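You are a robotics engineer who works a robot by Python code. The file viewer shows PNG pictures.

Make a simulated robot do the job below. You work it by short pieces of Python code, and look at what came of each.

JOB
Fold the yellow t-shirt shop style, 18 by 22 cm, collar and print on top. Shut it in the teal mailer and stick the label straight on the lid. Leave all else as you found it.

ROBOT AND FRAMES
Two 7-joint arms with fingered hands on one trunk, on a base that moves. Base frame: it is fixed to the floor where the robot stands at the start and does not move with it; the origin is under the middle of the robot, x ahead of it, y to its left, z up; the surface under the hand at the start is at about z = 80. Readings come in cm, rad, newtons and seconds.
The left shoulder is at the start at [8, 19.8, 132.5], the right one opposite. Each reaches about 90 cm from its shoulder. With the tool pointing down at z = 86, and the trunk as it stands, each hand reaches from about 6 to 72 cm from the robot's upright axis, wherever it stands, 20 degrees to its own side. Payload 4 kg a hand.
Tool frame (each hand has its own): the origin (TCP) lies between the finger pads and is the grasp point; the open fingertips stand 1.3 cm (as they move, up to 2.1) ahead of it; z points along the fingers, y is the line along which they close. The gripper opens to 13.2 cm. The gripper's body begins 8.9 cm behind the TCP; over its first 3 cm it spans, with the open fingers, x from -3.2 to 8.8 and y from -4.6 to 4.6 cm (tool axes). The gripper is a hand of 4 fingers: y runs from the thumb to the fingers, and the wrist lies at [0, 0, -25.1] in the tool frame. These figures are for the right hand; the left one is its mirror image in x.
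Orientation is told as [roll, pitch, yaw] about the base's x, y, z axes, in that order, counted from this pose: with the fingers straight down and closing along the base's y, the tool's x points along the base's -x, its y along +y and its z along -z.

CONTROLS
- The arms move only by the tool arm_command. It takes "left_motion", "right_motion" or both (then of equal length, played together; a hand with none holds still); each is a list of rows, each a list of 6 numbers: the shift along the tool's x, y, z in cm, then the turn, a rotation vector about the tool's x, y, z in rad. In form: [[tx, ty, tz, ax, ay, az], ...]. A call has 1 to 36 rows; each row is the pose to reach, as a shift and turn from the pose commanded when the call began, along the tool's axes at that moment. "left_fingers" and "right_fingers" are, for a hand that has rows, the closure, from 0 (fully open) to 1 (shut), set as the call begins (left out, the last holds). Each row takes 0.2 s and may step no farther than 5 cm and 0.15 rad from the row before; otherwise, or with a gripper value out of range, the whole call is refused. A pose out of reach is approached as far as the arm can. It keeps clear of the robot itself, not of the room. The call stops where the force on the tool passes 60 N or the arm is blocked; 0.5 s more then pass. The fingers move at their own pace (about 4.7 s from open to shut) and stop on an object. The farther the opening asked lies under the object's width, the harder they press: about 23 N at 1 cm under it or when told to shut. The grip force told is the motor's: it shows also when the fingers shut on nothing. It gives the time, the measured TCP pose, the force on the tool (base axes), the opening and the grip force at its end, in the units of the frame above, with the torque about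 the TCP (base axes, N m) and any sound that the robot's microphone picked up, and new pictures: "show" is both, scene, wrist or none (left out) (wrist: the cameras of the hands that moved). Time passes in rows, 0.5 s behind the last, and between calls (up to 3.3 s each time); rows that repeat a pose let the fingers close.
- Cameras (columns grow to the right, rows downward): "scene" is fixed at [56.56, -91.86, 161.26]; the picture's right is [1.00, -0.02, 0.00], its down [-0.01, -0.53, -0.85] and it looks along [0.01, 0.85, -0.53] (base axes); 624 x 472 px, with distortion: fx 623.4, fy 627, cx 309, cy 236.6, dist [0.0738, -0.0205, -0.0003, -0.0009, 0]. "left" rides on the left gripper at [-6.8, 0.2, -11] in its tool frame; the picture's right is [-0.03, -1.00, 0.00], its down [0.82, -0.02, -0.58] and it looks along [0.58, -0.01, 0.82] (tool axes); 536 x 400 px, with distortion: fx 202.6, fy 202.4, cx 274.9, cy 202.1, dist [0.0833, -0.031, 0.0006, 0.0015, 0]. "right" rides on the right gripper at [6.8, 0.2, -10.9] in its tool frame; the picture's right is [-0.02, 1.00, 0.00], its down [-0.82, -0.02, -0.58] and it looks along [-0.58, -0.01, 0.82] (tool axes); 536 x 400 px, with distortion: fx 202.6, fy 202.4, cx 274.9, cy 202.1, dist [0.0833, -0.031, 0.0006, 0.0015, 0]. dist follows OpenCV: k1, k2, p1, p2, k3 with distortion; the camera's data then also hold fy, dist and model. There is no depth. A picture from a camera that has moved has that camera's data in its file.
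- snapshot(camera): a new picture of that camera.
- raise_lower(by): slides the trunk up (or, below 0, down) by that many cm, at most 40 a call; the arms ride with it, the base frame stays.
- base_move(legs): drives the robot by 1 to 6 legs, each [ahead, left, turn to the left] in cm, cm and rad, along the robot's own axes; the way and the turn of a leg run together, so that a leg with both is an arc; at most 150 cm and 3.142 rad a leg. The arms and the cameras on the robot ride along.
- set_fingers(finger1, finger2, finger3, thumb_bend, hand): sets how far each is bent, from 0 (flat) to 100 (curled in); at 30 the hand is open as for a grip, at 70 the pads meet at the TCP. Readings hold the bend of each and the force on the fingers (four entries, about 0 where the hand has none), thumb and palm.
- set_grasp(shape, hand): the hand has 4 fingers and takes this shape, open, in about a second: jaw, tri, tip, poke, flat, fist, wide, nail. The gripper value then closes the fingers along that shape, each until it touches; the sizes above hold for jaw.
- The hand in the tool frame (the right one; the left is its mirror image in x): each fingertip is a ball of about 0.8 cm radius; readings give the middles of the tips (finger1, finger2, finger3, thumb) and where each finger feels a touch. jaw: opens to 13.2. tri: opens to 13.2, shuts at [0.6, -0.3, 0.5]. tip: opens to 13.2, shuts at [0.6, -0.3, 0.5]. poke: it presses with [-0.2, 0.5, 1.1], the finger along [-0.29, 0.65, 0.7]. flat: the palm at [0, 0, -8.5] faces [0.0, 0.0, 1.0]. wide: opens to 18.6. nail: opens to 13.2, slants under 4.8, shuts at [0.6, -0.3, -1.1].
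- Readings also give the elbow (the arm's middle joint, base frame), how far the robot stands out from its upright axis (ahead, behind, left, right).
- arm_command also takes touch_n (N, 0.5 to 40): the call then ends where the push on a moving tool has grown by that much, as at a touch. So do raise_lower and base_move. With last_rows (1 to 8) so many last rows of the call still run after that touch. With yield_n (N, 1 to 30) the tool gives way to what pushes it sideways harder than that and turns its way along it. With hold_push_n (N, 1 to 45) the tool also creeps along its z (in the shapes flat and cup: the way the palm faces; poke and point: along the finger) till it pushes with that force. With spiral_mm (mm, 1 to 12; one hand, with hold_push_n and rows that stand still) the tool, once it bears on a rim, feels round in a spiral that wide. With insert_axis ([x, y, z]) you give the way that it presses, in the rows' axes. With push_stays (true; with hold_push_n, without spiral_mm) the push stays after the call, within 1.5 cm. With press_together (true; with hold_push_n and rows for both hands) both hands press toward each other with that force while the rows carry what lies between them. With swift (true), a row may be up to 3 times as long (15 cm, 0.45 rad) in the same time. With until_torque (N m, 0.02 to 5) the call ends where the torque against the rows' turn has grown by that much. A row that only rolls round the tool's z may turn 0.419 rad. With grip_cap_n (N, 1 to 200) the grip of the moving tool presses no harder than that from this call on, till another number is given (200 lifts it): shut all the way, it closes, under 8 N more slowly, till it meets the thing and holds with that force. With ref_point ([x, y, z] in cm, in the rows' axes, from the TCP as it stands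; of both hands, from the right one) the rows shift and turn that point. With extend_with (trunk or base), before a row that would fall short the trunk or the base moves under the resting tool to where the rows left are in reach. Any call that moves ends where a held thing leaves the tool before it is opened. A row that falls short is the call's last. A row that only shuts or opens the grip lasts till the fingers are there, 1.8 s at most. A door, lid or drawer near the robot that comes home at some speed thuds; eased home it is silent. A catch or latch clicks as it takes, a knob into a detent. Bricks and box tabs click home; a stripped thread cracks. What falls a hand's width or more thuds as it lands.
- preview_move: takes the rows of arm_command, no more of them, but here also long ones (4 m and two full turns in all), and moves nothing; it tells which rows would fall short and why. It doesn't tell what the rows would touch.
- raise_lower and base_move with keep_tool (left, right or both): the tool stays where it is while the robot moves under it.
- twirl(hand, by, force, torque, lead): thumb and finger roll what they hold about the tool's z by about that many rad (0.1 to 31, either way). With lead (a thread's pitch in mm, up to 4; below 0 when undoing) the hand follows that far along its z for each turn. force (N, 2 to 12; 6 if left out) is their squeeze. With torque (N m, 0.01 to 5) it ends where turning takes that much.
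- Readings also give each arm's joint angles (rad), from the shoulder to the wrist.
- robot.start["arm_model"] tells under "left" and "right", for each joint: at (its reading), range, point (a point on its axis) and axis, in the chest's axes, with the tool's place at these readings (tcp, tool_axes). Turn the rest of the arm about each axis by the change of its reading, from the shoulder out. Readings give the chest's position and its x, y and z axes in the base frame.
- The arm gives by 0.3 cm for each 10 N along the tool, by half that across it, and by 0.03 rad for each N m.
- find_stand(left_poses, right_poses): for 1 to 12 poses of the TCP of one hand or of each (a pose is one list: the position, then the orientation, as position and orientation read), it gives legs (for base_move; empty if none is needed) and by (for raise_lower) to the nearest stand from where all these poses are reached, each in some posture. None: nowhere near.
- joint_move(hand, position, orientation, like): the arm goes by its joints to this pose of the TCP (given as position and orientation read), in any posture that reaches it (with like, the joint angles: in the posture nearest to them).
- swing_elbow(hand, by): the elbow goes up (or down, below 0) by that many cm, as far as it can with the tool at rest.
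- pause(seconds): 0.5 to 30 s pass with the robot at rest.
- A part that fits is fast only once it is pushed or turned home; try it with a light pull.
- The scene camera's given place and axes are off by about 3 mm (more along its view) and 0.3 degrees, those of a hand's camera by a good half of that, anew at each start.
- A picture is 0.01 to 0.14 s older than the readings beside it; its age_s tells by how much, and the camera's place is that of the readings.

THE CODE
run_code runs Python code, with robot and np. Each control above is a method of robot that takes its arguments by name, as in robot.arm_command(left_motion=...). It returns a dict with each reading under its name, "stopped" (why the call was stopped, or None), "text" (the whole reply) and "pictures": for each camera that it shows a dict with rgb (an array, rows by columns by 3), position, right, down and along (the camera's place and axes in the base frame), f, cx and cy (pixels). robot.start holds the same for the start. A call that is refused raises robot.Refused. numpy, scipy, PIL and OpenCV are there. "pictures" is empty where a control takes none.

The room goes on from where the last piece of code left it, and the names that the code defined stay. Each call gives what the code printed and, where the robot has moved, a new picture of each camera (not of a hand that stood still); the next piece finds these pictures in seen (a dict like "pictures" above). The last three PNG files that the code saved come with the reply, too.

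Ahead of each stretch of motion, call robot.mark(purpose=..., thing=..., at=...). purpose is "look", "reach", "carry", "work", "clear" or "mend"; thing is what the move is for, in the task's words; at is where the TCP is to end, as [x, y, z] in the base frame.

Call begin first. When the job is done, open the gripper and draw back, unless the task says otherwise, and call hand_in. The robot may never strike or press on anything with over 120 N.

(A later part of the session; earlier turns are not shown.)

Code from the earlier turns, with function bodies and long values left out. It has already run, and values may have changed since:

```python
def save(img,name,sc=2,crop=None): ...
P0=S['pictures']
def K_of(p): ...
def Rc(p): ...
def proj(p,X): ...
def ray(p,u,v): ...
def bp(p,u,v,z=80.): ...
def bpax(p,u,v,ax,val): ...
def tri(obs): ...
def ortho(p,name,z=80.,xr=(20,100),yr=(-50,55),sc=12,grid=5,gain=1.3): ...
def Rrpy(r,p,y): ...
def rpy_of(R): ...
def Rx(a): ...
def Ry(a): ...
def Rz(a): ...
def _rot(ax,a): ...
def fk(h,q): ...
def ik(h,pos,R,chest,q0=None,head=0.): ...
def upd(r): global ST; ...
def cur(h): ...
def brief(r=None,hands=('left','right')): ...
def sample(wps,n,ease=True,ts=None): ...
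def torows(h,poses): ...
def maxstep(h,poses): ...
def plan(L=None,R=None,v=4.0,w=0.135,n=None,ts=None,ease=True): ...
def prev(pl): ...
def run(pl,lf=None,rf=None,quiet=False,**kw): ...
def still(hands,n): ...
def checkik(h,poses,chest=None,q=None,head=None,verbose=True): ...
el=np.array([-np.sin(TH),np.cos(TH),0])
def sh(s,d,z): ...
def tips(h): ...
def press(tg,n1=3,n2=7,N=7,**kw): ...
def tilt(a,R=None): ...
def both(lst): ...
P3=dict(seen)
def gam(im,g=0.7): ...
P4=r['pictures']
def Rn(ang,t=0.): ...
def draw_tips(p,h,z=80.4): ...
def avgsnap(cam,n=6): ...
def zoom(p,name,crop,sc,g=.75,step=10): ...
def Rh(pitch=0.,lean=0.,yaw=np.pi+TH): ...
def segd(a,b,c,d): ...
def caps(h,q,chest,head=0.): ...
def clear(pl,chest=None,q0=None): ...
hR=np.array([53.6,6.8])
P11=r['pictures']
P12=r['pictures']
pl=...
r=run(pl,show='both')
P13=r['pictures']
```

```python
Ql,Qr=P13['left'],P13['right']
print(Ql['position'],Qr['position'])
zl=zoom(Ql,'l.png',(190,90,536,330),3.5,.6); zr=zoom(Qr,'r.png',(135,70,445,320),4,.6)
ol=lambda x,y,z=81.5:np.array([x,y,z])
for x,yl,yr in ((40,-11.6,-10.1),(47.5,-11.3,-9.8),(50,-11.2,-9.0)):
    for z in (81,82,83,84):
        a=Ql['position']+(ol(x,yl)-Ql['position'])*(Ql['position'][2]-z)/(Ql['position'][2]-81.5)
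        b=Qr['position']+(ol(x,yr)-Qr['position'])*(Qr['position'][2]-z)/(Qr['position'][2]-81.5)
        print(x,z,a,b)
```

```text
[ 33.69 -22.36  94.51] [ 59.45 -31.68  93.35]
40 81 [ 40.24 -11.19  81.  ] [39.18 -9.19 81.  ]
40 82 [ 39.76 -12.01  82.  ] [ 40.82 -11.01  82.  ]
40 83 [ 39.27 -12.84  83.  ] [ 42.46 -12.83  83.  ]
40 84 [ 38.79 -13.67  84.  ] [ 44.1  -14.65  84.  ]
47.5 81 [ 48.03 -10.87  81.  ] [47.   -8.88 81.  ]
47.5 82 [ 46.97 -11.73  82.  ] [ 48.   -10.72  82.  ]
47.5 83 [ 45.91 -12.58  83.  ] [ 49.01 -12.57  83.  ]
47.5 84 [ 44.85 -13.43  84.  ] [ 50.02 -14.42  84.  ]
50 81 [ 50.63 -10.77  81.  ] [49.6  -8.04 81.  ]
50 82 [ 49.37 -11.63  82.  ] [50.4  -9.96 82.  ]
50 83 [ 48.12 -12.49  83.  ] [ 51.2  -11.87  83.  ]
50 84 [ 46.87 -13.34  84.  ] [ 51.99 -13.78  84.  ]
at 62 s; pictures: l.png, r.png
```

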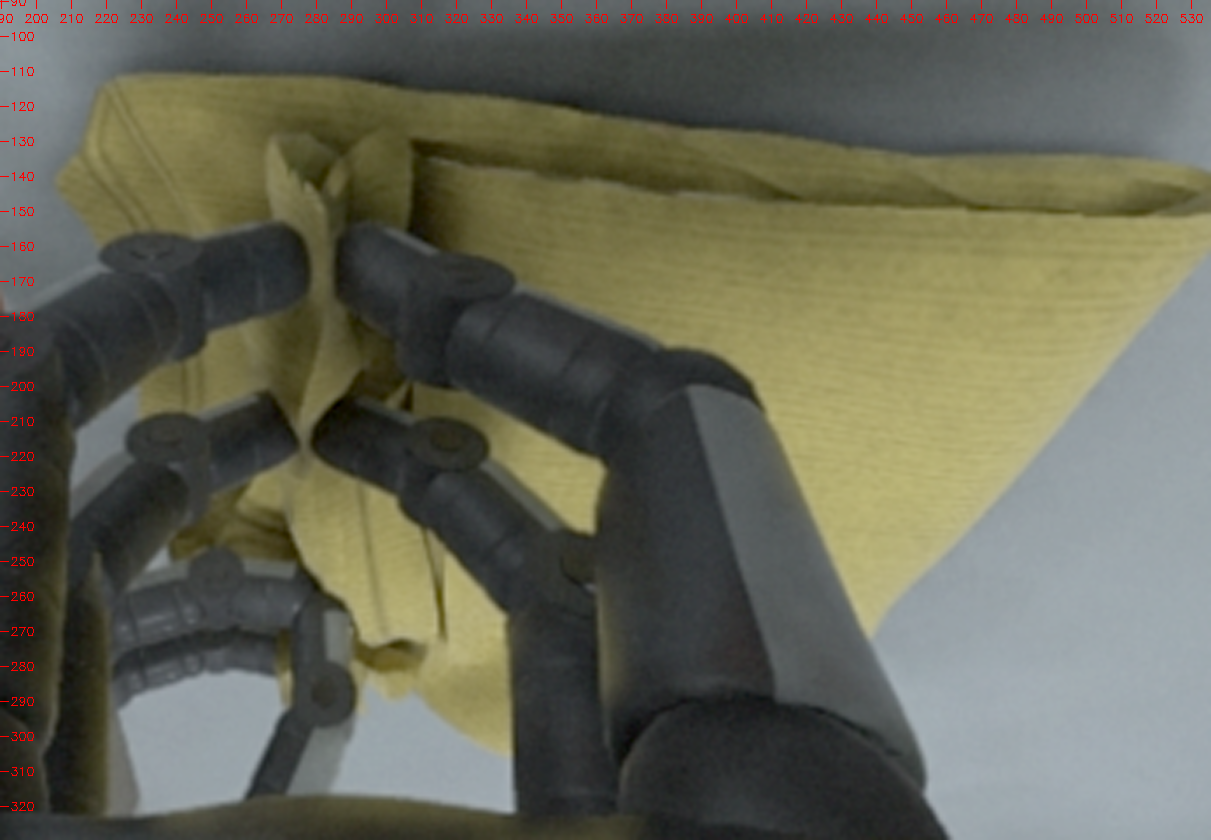

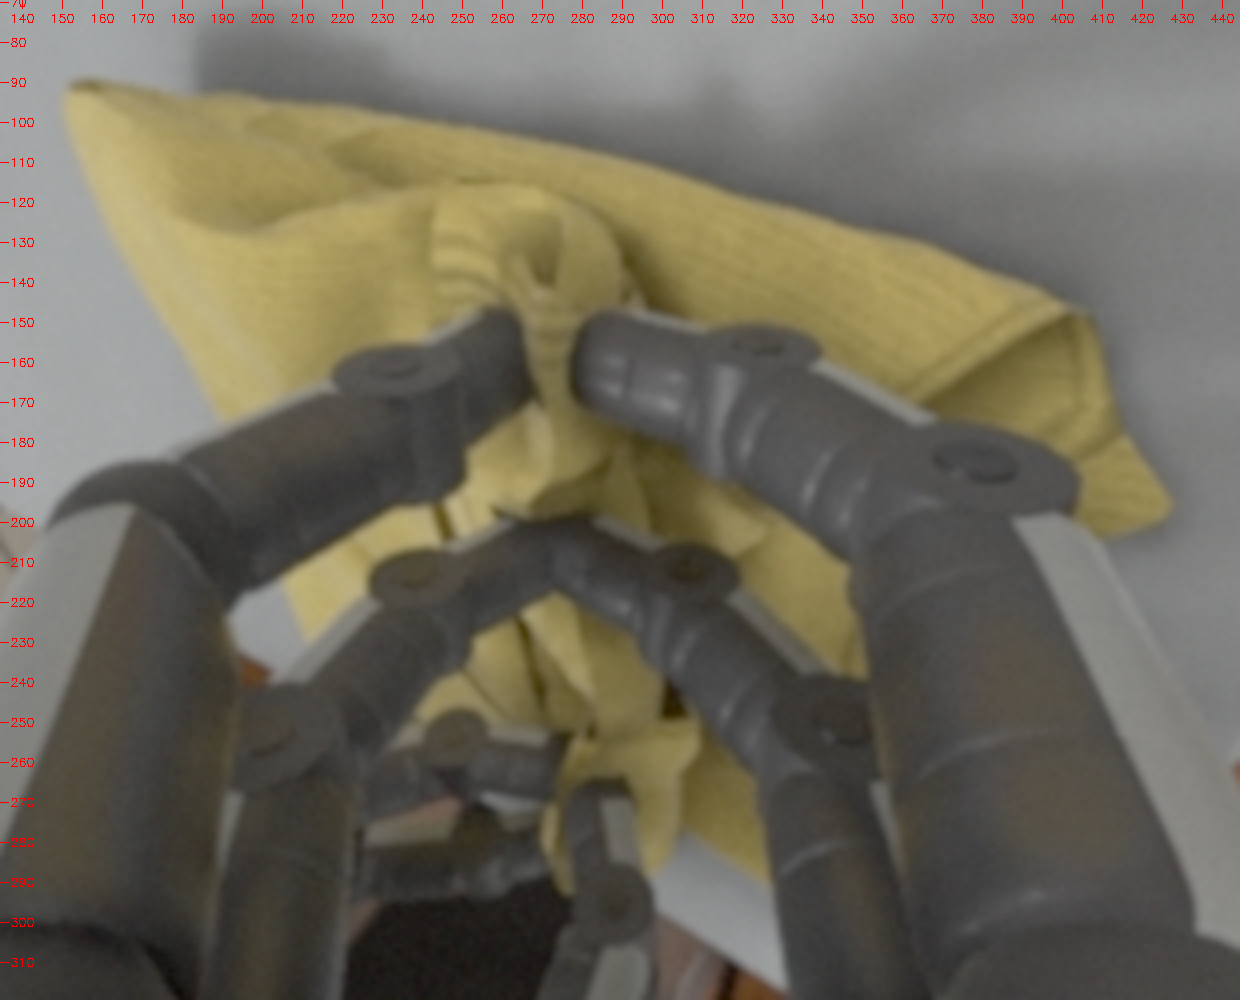

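```python
robot.mark(purpose='work',thing='yellow t-shirt',at=[52.1,-23.5,84.6])
pl=plan(L=[([41.9,-18.5,89],Rh(.16,-.18)),([42.0,-16.3,89.5],Rh(.16,-.14)),([41.8,-18.7,87.3],Rh(.14,-.14)),([41.6,-21.6,84.6],Rh(.1,-.15))],
        R=[([52.3,-20,89],Rh(-.04,.55)),([52.4,-18.2,89.5],Rh(-.04,.55)),([52.3,-20.6,87.3],Rh(-.05,.57)),([52.1,-23.5,84.6],Rh(-.05,.6))],n=14,ts=[0,5,7.5,10,14])
Q=clear(pl); prev(pl)
r=run(pl,show='both')
P14=r['pictures']
ortho(P14['left'],'o1.png',z=82,xr=(30,65),yr=(-37,-2),sc=24,grid=2.5)
ortho(P14['right'],'o2.png',z=82,xr=(30,65),yr=(-37,-2),sc=24,grid=2.5)
```

```text
left err [0. 0. 0. 0. 0. 0. 0. 0. 0. 0. 0. 0. 0. 0.] qend [-0.92 -0.01  0.28  1.72  2.33  2.27  1.64]
right err [0. 0. 0. 0. 0. 0. 0. 0. 0. 0. 0. 0. 0. 0.] qend [ 0.26 -0.37  1.04  1.    2.85  2.35 -2.57]
clear [3.6 3.9 4.4 4.8 4.9 4.9 5.  5.  5.  4.7 4.4 4.2 4.1 4.1]
14 rows: every row is in reach
left fingertips at the last pose, as now bent (base frame): [[39.8, -22.3, 84.4], [43.4, -22.5, 84.7], [43.4, -20.9, 84.5], [39.9, -20.6, 84.0]]
right fingertips at the last pose, as now bent (base frame): [[53.9, -23.9, 83.8], [50.3, -23.3, 84.1], [50.3, -22.6, 84.6], [54.0, -22.4, 84.6]]
t 65.8 stopped None base [8.26, -8.11, 0.002] chest [8.68, -8.09, 132.26]
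  left [41.61, -21.63, 84.69] [0.147, 0.103, 3.122] F [3.6, -0.4, 0.0] gap 1.22 grip 22.7 ff [0.1, 0.0, 0.1, 0.1, 0.0, 0.0]
  right [52.08, -23.47, 84.6] [-0.597, -0.059, 3.14] F [-1.8, -1.5, 4.5] gap 0.0 grip 23.5 ff [0.1, 0.1, 0.0, 0.0, 0.0, 0.0]
at 66 s; pictures: scene, right, left, o1.png, o2.png
```

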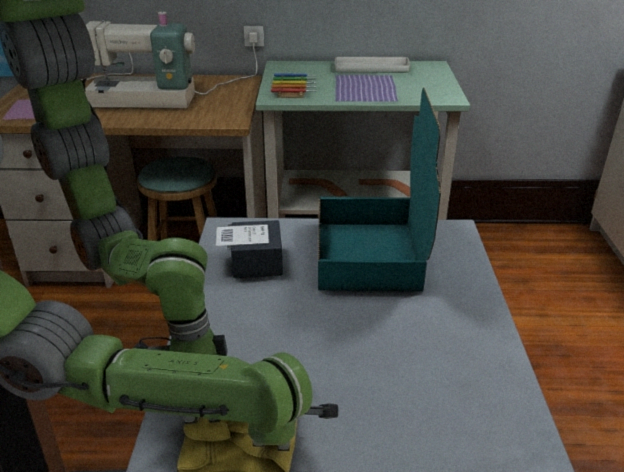

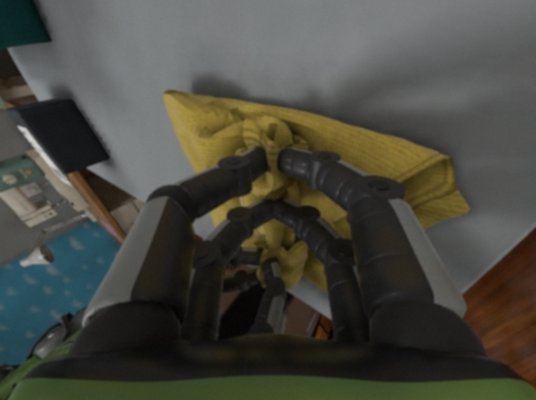

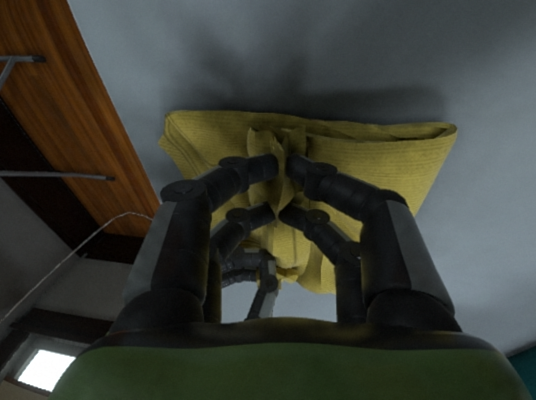

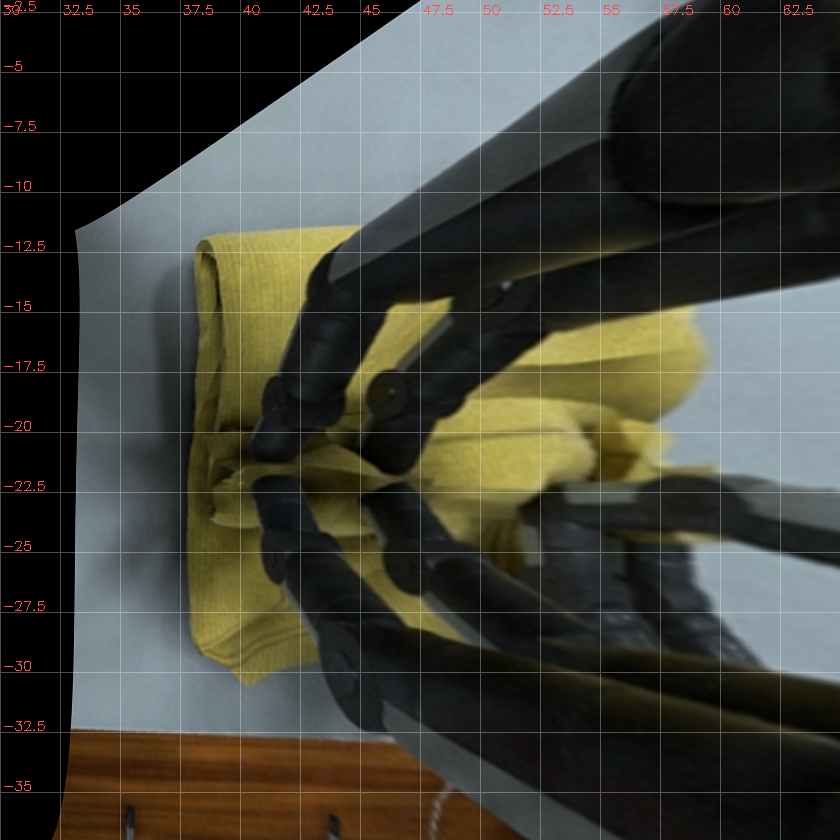

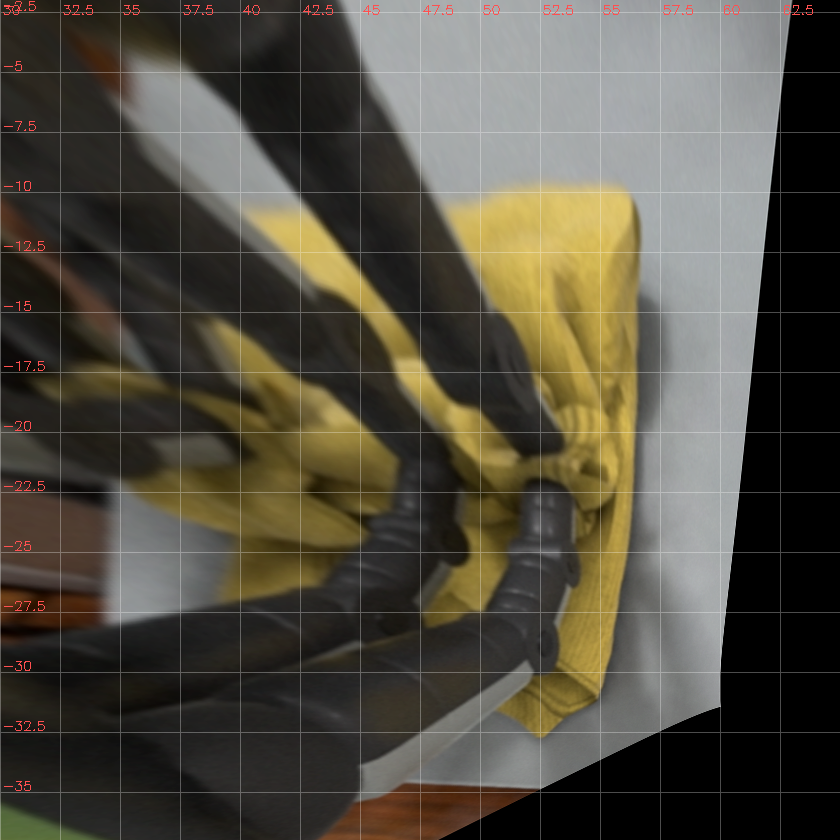

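```python
robot.mark(purpose='mend',thing='yellow t-shirt',at=[53.,-7.,94.5])
pl=plan(L=[([42.1,-16.5,93.5],Rh(.24,-.12)),([42.4,-11,96.3],Rh(.28,-.1)),([42.6,-6,94.5],Rh(.24,-.05))],
        R=[([52.6,-17.5,93.5],Rh(-.02,.48)),([52.9,-12,96.3],Rh(0,.38)),([53.1,-7,94.5],Rh(-.02,.3))],n=12)
Q=clear(pl); prev(pl)
r=run(pl,show='both')
P15=r['pictures']
ortho(P15['left'],'o1.png',z=81,xr=(30,65),yr=(-37,5),sc=20,grid=2.5)
ortho(P15['right'],'o2.png',z=81,xr=(30,65),yr=(-37,5),sc=20,grid=2.5)
save(gam(P15['scene']['rgb']),'s.png',3.5,(130,220,380,472))
```

```text
left err [0. 0. 0. 0. 0. 0. 0. 0. 0. 0. 0. 0.] qend [-0.69 -0.53  0.83  1.94  1.85  2.72  1.  ]
right err [0. 0. 0. 0. 0. 0. 0. 0. 0. 0. 0. 0.] qend [-0.35 -0.31  1.2   1.12  2.48  2.48 -2.04]
clear [4.  3.8 3.8 3.9 4.  3.9 3.9 4.1 4.4 4.6 4.2 4. ]
12 rows: every row is in reach
left fingertips at the last pose, as now bent (base frame): [[40.9, -6.7, 93.9], [44.4, -6.8, 94.7], [44.4, -5.2, 94.7], [40.9, -5.0, 93.7]]
right fingertips at the last pose, as now bent (base frame): [[54.9, -7.7, 93.9], [51.3, -7.0, 94.0], [51.3, -6.2, 94.2], [55.0, -6.0, 94.3]]
t 69.9 stopped None base [8.26, -8.11, 0.002] chest [8.66, -7.96, 132.26]
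  left [42.59, -5.94, 94.51] [0.044, 0.244, 3.115] F [2.8, 1.4, -0.4] gap 1.22 grip 22.9 ff [0.0, 0.0, 0.1, 0.0, 0.1, 0.1]
  right [53.12, -6.96, 94.61] [-0.305, -0.031, 3.114] F [-1.6, -1.6, 3.2] gap 0.0 grip 22.8 ff [0.1, 0.0, 0.1, 0.1, 0.1, 0.0]
at 70 s; pictures: scene, right, left, o1.png, o2.png, s.png
```

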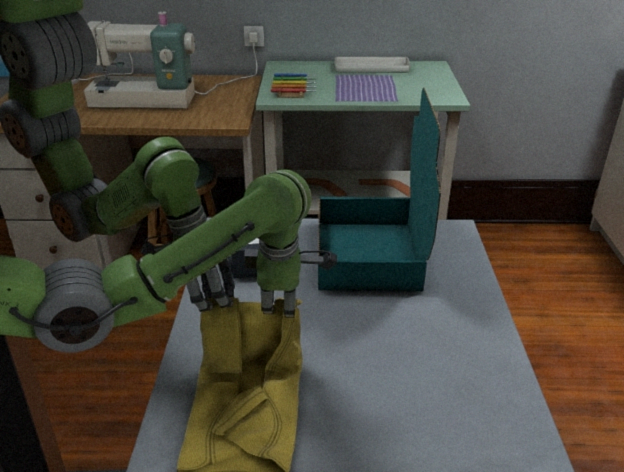

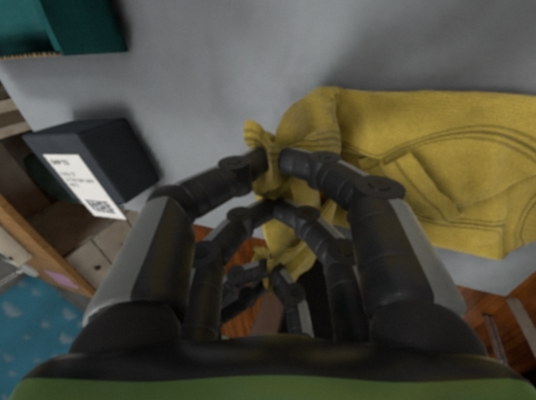

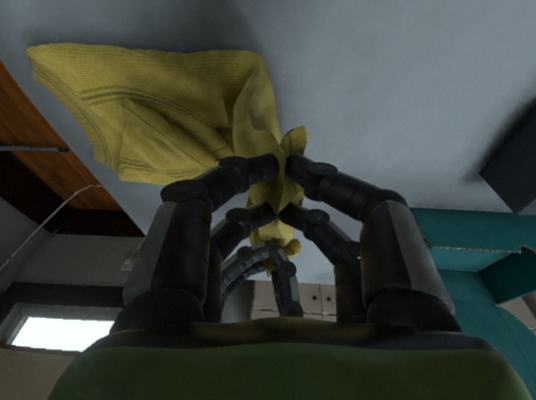

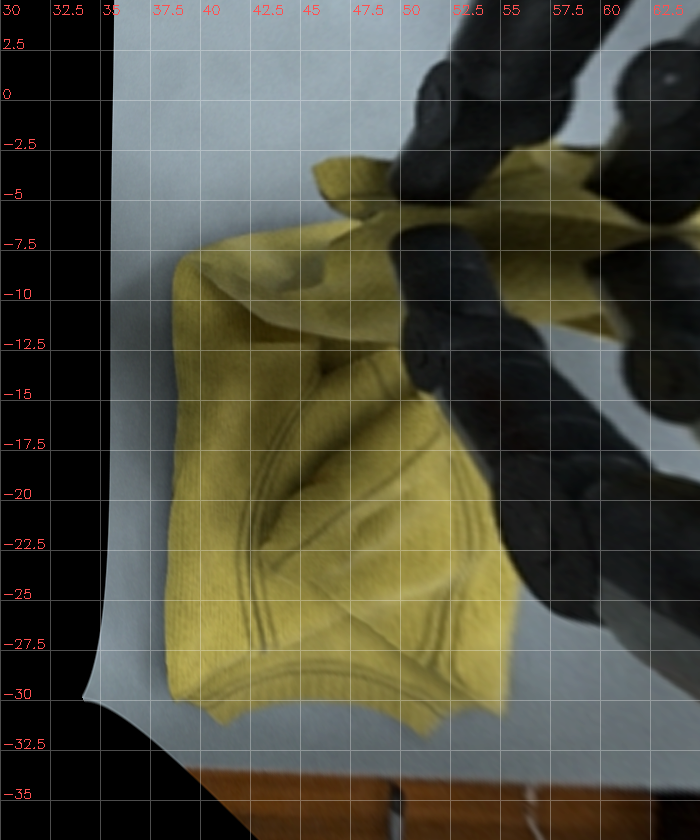

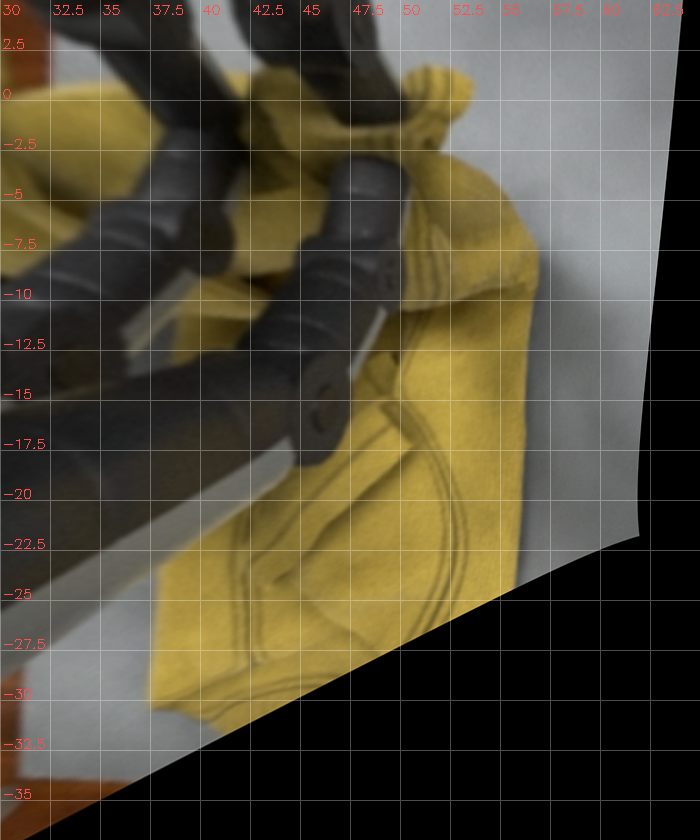

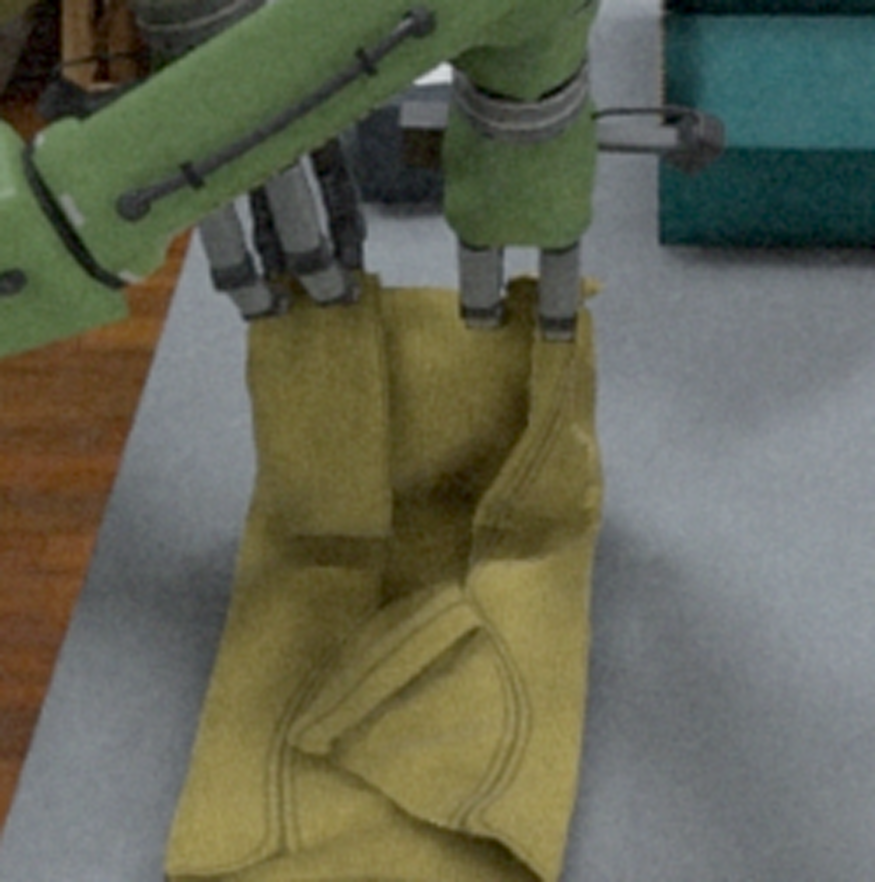

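```python
robot.mark(purpose='work',thing='yellow t-shirt',at=[52.1,-23.6,84.7])
pl=plan(L=[([42.2,-12,94],Rh(.24,-.1)),([41.9,-18,89.8],Rh(.17,-.14)),([41.6,-22.0,84.7],Rh(.1,-.15))],
        R=[([52.8,-13.3,94],Rh(-.01,.42)),([52.4,-19.5,89.8],Rh(-.04,.55)),([52.1,-23.6,84.7],Rh(-.05,.6))],n=14)
prev(pl)
r=run(pl,show='both')
P16=r['pictures']
ortho(P16['left'],'o1.png',z=82,xr=(30,65),yr=(-37,-2),sc=24,grid=2.5)
ortho(P16['right'],'o2.png',z=82,xr=(30,65),yr=(-37,-2),sc=24,grid=2.5)
```

```text
14 rows: every row is in reach
left fingertips at the last pose, as now bent (base frame): [[39.8, -22.7, 84.3], [43.4, -22.9, 84.6], [43.5, -21.3, 84.4], [39.9, -21.1, 84.0]]
right fingertips at the last pose, as now bent (base frame): [[53.9, -24.1, 83.8], [50.3, -23.6, 84.2], [50.3, -22.8, 84.7], [54.0, -22.6, 84.7]]
t 73.7 stopped None base [8.26, -8.11, 0.002] chest [8.68, -8.09, 132.29]
  left [41.59, -22.1, 84.63] [0.145, 0.107, 3.128] F [3.7, 1.5, -1.6] gap 1.22 grip 22.9 ff [0.1, 0.1, 0.1, 0.0, 0.0, 0.1]
  right [52.14, -23.74, 84.74] [-0.594, -0.059, 3.142] F [-2.2, -1.2, 3.7] gap 0.0 grip 23.4 ff [0.0, 0.1, 0.1, 0.1, 0.0, 0.1]
at 74 s; pictures: scene, right, left, o1.png, o2.png
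```

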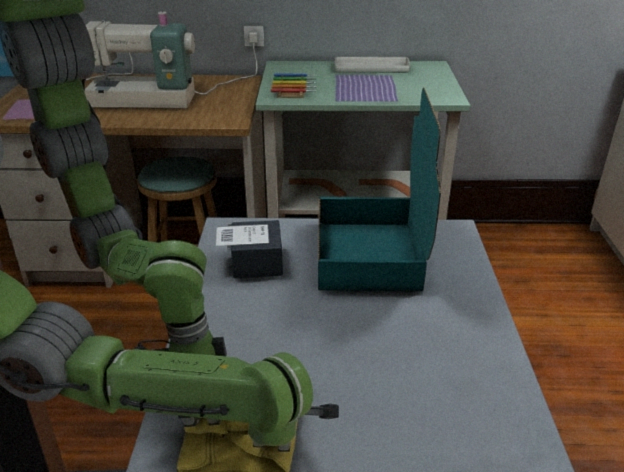

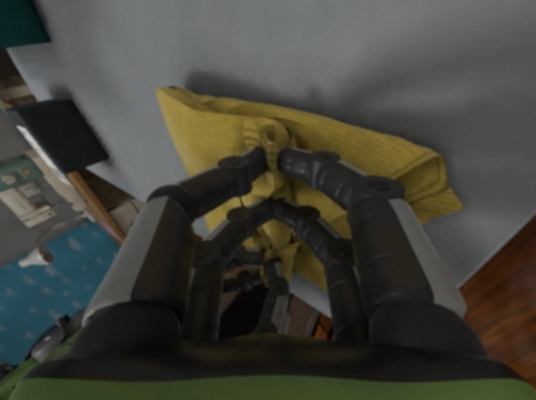

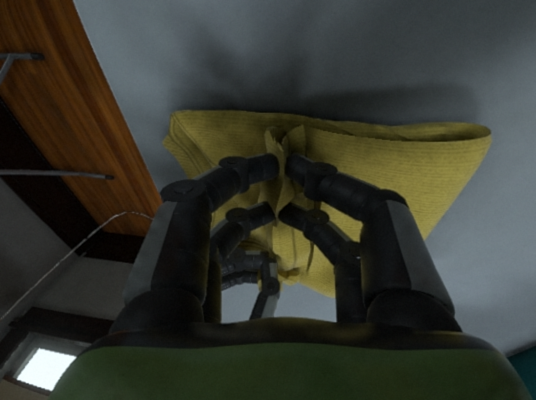

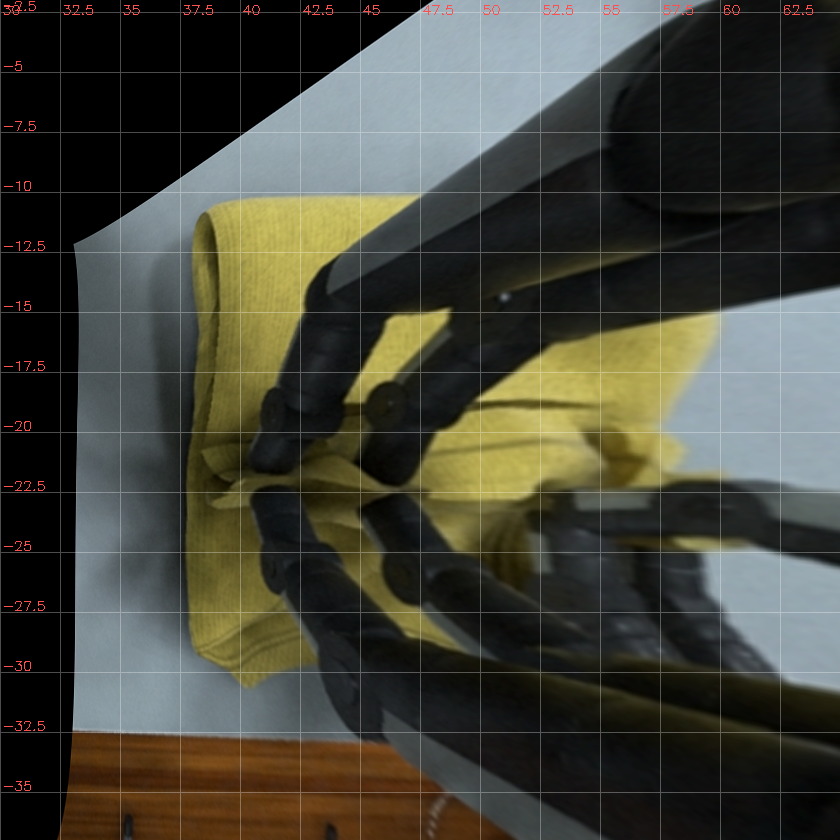

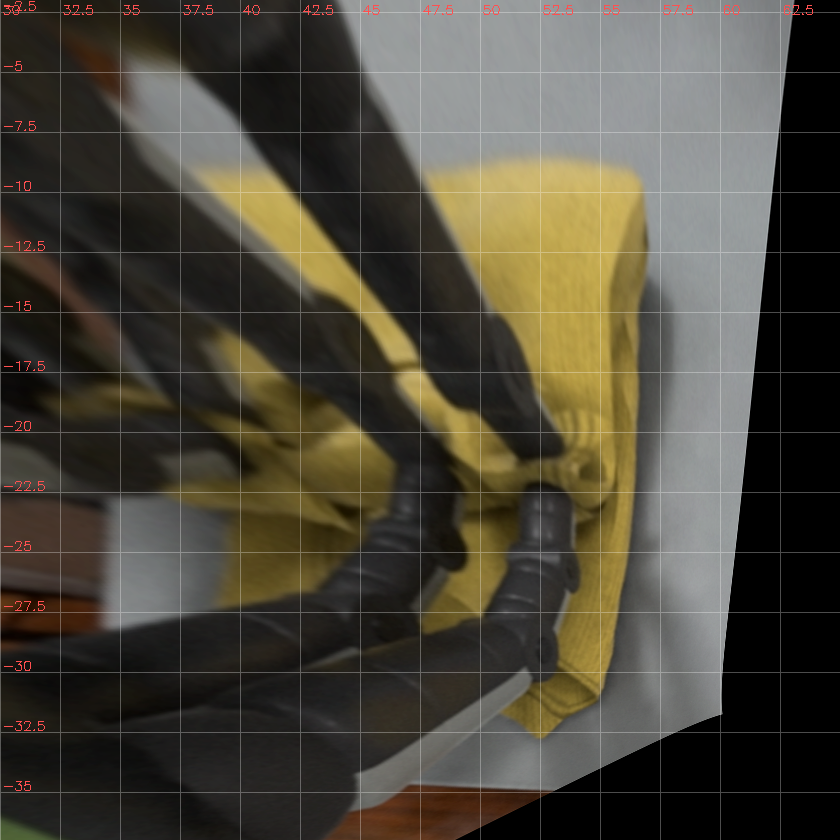

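```python
robot.mark(purpose='clear',thing='yellow t-shirt',at=[56.,-33.,97.])
pl=plan(L=[([41.9,-21.6,84.9],Rh(.06,-.22)),([42.3,-21.3,84.85],Rh(.03,-.3)),([42.0,-28.3,84.6],Rh(.03,-.3)),([42.8,-27.5,88],Rh(.1,-.28)),([45,-20,93],Rh(.25,-.15))],
        R=[([52.1,-25.2,85.3],Rh(-.05,.6)),([52.5,-29,89],Rh(-.05,.6)),([55,-35,96],Rh(.1,.55)),([55.5,-38,98],Rh(.2,.5,2.9)),([55,-40,99],Rh(.25,.4,2.6))],n=24,ts=[0,5,9,17,20,24],ease=False)
Q=clear(pl); prev(pl)
```

```text
left err [0. 0. 0. 0. 0. 0. 0. 0. 0. 0. 0. 0. 0. 0. 0. 0. 0. 0. 0. 0. 0. 0. 0. 0.] qend [-0.9  -0.12  0.59  1.72  2.07  2.47  1.44]
right err [0. 0. 0. 0. 0. 0. 0. 0. 0. 0. 0. 0. 0. 0. 0. 0. 0. 0. 0. 0. 0. 0. 0. 0.] qend [ 0.59 -0.35  1.32  1.09  2.51  2.71 -2.48]
clear [ 4.1  4.6  5.1  5.1  5.2  5.4  5.8  6.3  6.9  7.3  7.5  7.6  7.6  7.8
  7.5  7.2  7.3  7.4  7.5  7.7  7.6  8.3  9.5 11.2]
24 rows: every row is in reach
left fingertips at the last pose, as now bent (base frame): [[43.4, -20.7, 92.5], [46.9, -20.8, 93.3], [46.9, -19.2, 93.0], [43.4, -19.0, 92.1]]
right fingertips at the last pose, as now bent (base frame): [[56.2, -41.4, 98.2], [53.5, -39.0, 98.3], [53.9, -38.3, 98.7], [57.1, -40.2, 98.9]]
at 75 s; pictures: scene
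```

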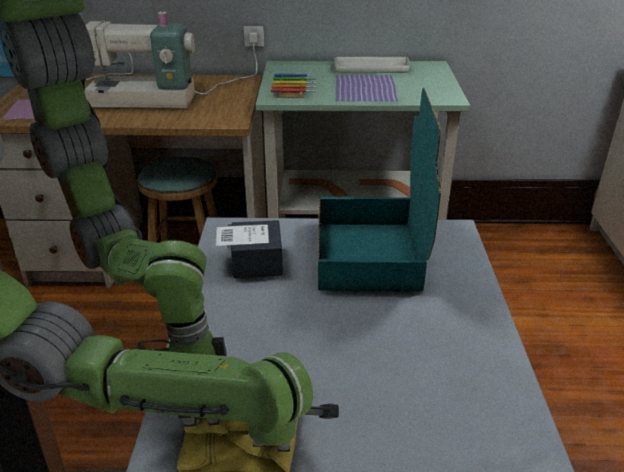

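```python
pl=plan(L=[([41.9,-21.6,84.9],Rh(.06,-.22)),([42.3,-21.3,84.85],Rh(.03,-.3)),([42.0,-28.3,84.6],Rh(.03,-.3)),([42.8,-27.5,88],Rh(.1,-.28)),([46,-15,92],Rh(.2,-.12))],
        R=[([52.1,-25.2,85.3],Rh(-.05,.6)),([52.8,-27,89],Rh(-.03,.6)),([60,-29,94],Rh(.1,.55)),([62,-28.5,95],Rh(.1,.5)),([63,-27,95],Rh(.1,.3))],n=25,ts=[0,5,9,17,20,25],ease=False)
Q=clear(pl); prev(pl)
robot.mark(purpose='clear',thing='yellow t-shirt',at=[46.,-15.,92.])
r=run(pl,lf=0.6,rf=0.72,show='both')
P17=r['pictures']
ortho(P17['left'],'o1.png',z=82,xr=(30,65),yr=(-37,-2),sc=24,grid=2.5)
ortho(P17['right'],'o2.png',z=82,xr=(30,65),yr=(-37,-2),sc=24,grid=2.5)
zs=zoom(avgsnap('scene'),'s.png',(160,340,330,472),6)
```

```text
left err [0. 0. 0. 0. 0. 0. 0. 0. 0. 0. 0. 0. 0. 0. 0. 0. 0. 0. 0. 0. 0. 0. 0. 0.
 0.] qend [-0.77 -0.21  0.64  1.74  2.07  2.53  1.28]
right err [0. 0. 0. 0. 0. 0. 0. 0. 0. 0. 0. 0. 0. 0. 0. 0. 0. 0. 0. 0. 0. 0. 0. 0.
 0.] qend [ 0.15 -0.09  1.13  0.93  2.53  2.44 -2.49]
clear [4.1 4.6 5.1 5.2 5.2 5.3 5.5 5.8 6.2 6.6 7.1 7.6 6.5 5.4 4.4 3.7 3.4 2.8
 2.3 1.9 1.5 2.1 3.4 5.4 7.8]
25 rows: every row is in reach
left fingertips at the last pose, as now bent (base frame): [[44.3, -15.6, 91.5], [47.9, -15.8, 92.2], [48.0, -14.2, 92.0], [44.4, -14.0, 91.2]]
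right fingertips at the last pose, as now bent (base frame): [[64.8, -27.7, 94.5], [61.3, -26.9, 94.2], [61.3, -26.1, 94.4], [65.0, -26.1, 94.9]]
t 83.2 stopped None base [8.26, -8.11, 0.002] chest [8.72, -8.05, 132.29]
  left [46.04, -14.91, 92.03] [0.112, 0.201, 3.126] F [1.9, 0.3, -1.7] gap 5.27 grip 0.1 ff [0.0, 0.1, 0.0, 0.0, 0.0, 0.1]
  right [62.94, -26.89, 94.92] [-0.309, 0.084, 3.079] F [-1.5, -2.6, 2.6] gap 3.81 grip 0.1 ff [0.1, 0.0, 0.0, 0.0, 0.0, 0.0]
at 83 s; pictures: scene, right, left, o1.png, o2.png, s.png
```

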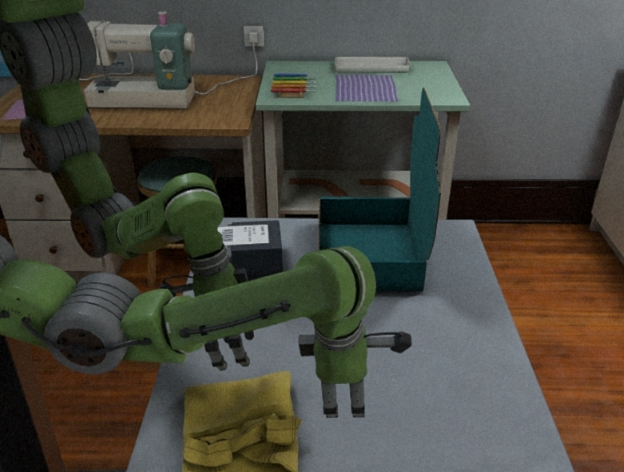

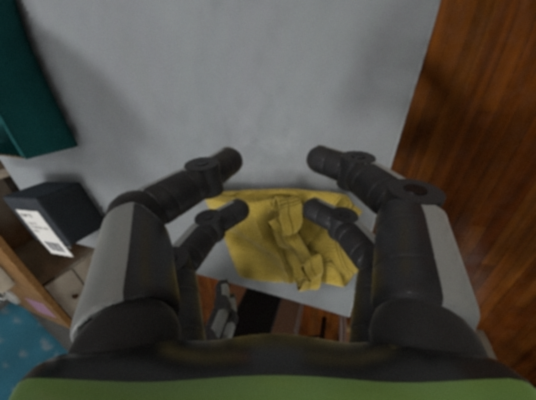

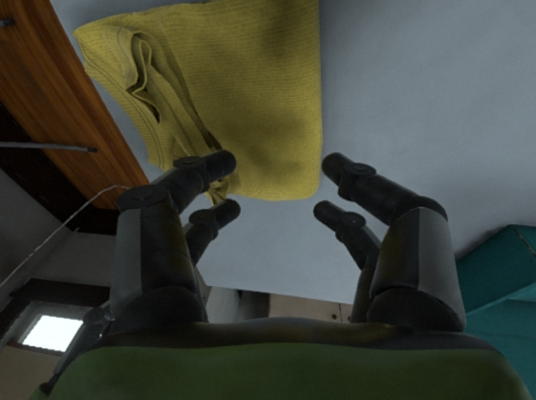

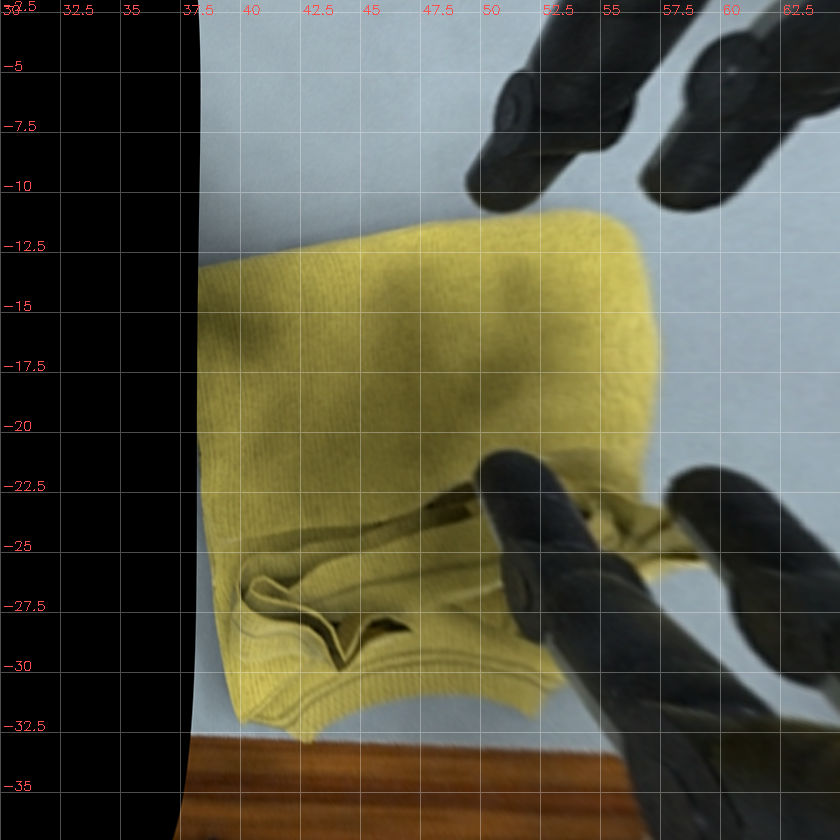

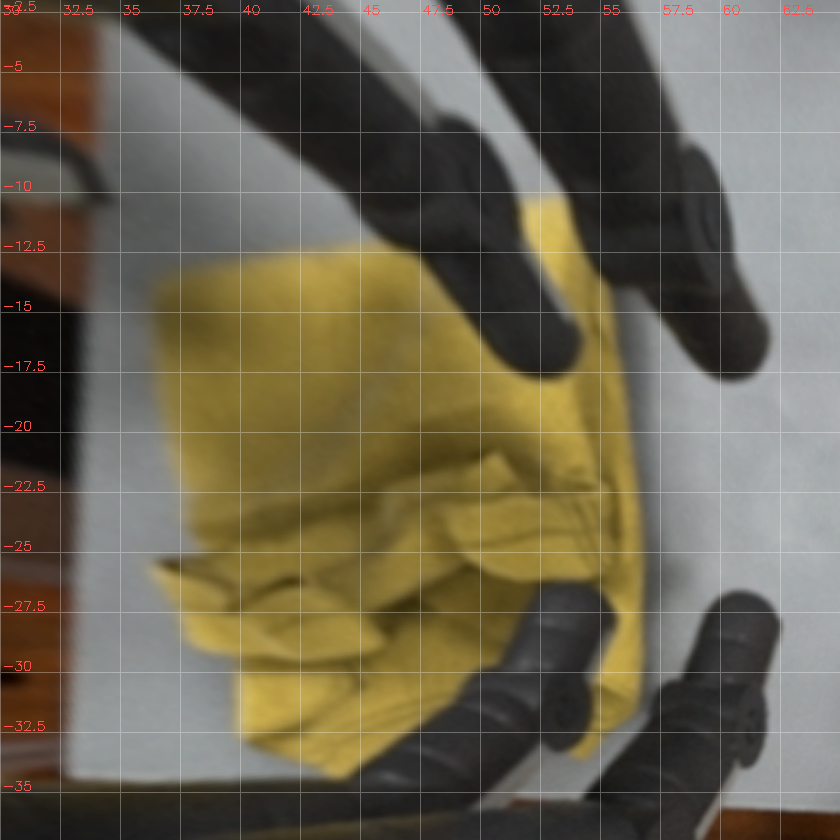

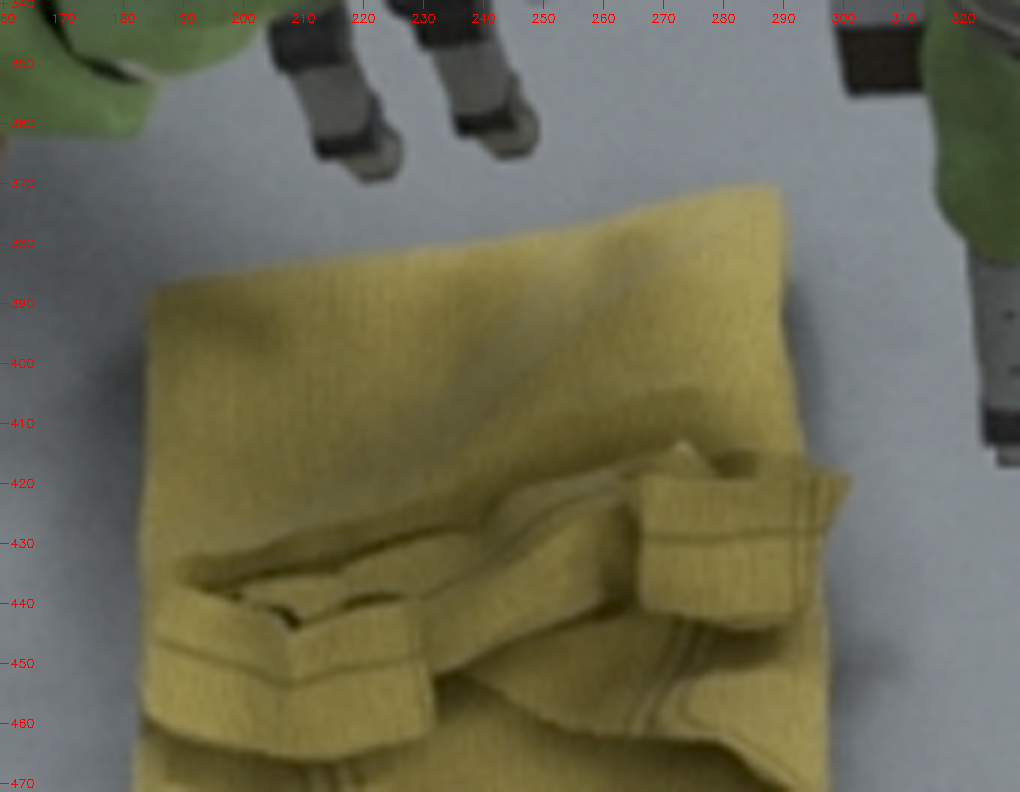

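```python
for k,(a,b) in dict(near=(146,290),far=(780,186),nearS=(135,785),farS=(828,785)).items(): print(k,bp(*zs(a,b),82.3))
Qs=avgsnap('scene',8)
zb=zoom(Qs,'box.png',(305,185,445,300),8,.6)
z4=zoom(P4['left'],'l4.png',(0,0,330,130),4,.6,20)
z5=zoom(P16['left'],'l5.png',(400,280,536,400),4,.6,20)
z12=zoom(P15['left'],'l5.png',(390,180,536,330),6,.6,10)
```

```text
near [ 36.43 -13.79  82.3 ]
far [ 54.51 -10.06  82.3 ]
nearS [ 38.76 -30.3   82.3 ]
farS [ 55.91 -30.72  82.3 ]
at 83 s; pictures: box.png, l4.png, l5.png
```

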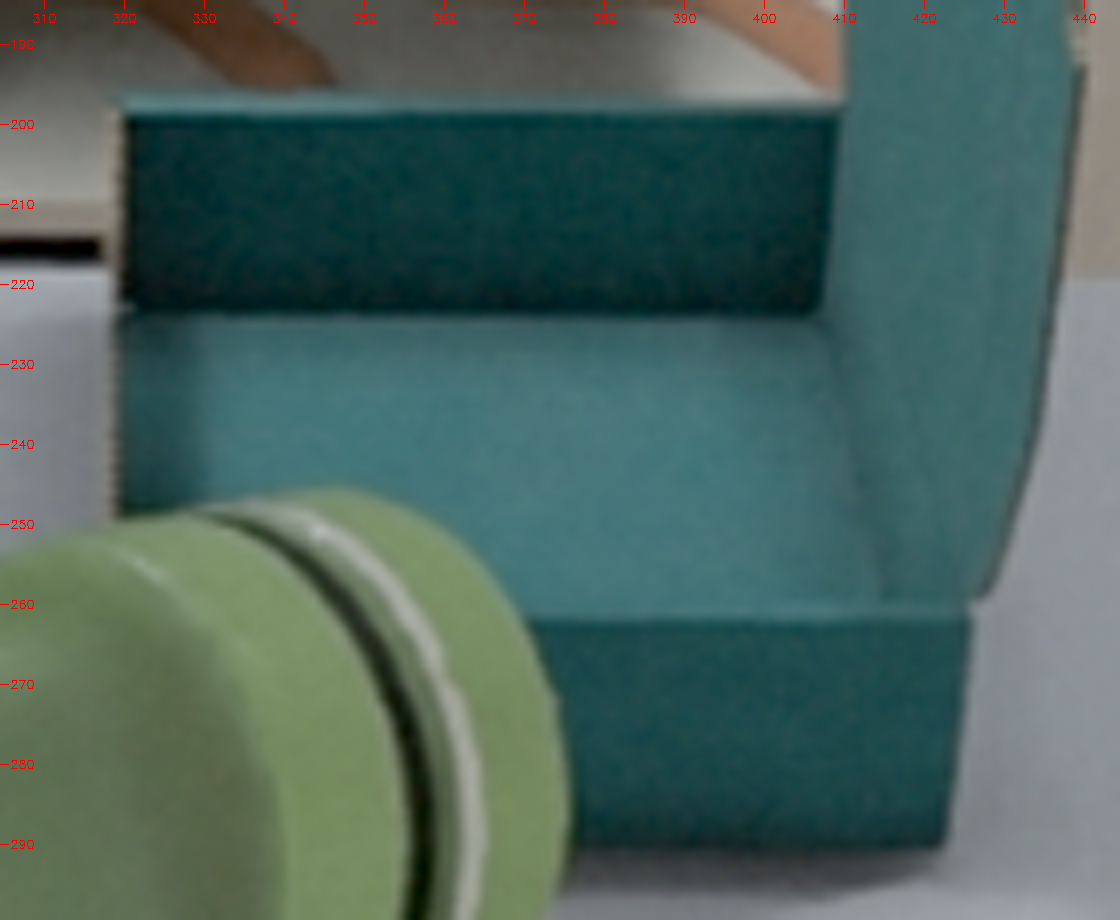

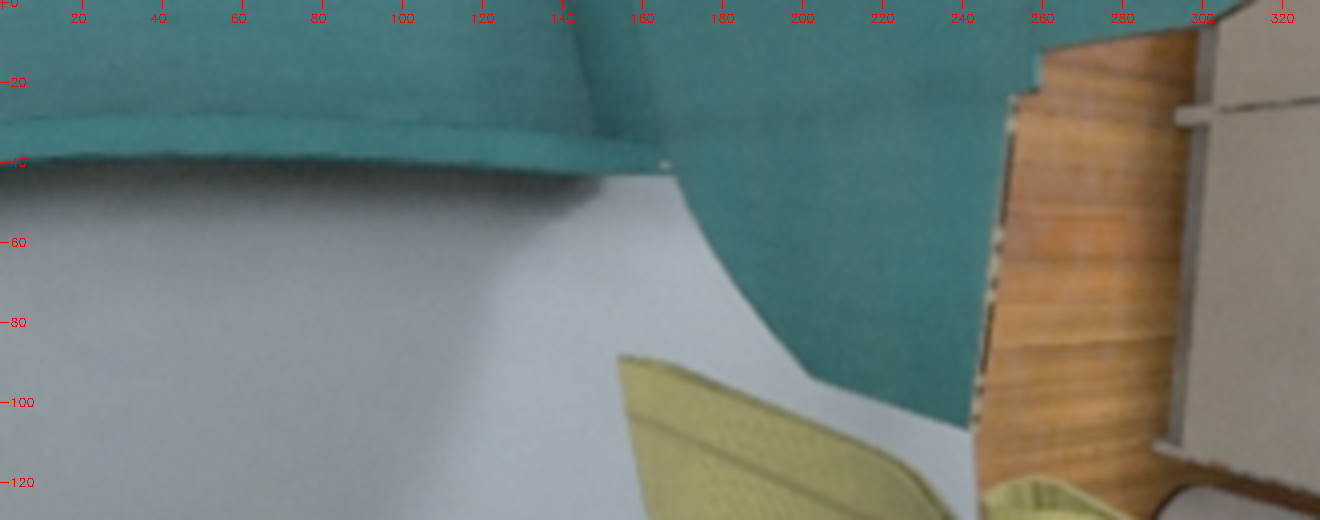

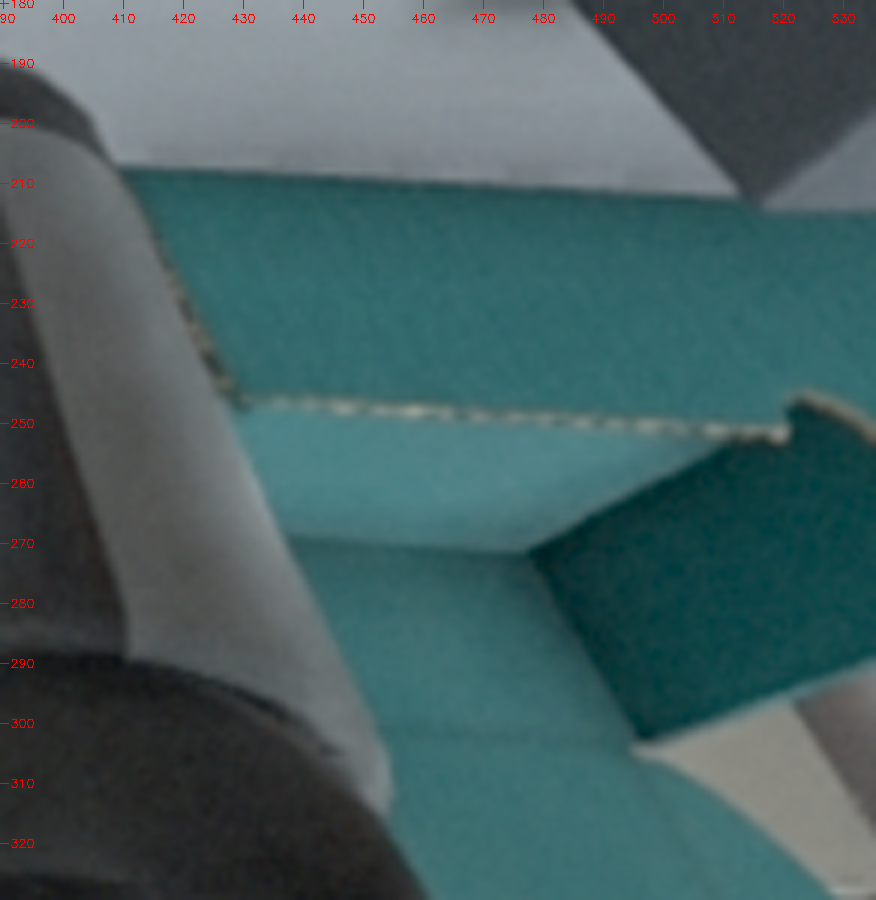

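```python
s0=P0['scene']
B=dict(frontRtop=[(s0,318.6,261.5),(P15['left'],429,247),(P12['left'],1175/2.5,636/2.5)],
 backLfloor=[(s0,407,224),(P15['left'],477,271.5),(P12['left'],1276/2.5,703/2.5)],
 backLtop=[(s0,409.5,198.7),(P15['left'],496,303)],
 backRtop=[(s0,425.8,262),(P4['left'],168,43)],
 frontRbot=[(s0,318.5,290),(P12['left'],1118/2.5,531/2.5),(P12['right'],319/2.5,129/2.5)],
 flapRtip=[(s0,300+843/6-.5,75+705/6-.5),(P4['left'],242,106.5)],
 flapRroot=[(s0,300+818/6-.5,75+560/6-.5),(P4['left'],253,23)])
for k,o in B.items():
    X,e=tri(o); print(k,X,np.round(e,2))
print(bp(s0,320,198.7,86.9),bp(s0,321,223.8,80.3),bp(s0,422.5,290.5,80.2))
print('notch',bpax(P15['left'],521,252,0,60.7),bpax(P15['left'],522,245.5,0,60.7))
for n,P in (('a',P3),('b',P13)): pass
save(gam(P3['left']['rgb'],.6),'l3.png',2.5,(0,0,536,200))
```

```text
frontRtop [60.41 15.37 87.83] [0.29 0.17 0.17]
backLfloor [83.48 41.56 80.54] [0.69 0.47 0.23]
backLtop [83.55 41.66 87.7 ] [0.64 0.64]
backRtop [82.62 14.17 88.68] [0.17 0.17]
frontRbot [60.61 15.27 80.64] [0.28 0.15 0.2 ]
flapRtip [ 82.31   9.39 107.32] [0.06 0.06]
flapRroot [ 82.53  15.27 109.41] [0.05 0.05]
[61.66 44.86 86.9 ] [61.94 43.79 80.3 ] [82.86 15.71 80.2 ]
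notch [60.7  27.49 87.61] [60.7  28.32 86.56]
at 83 s; pictures: l3.png
```

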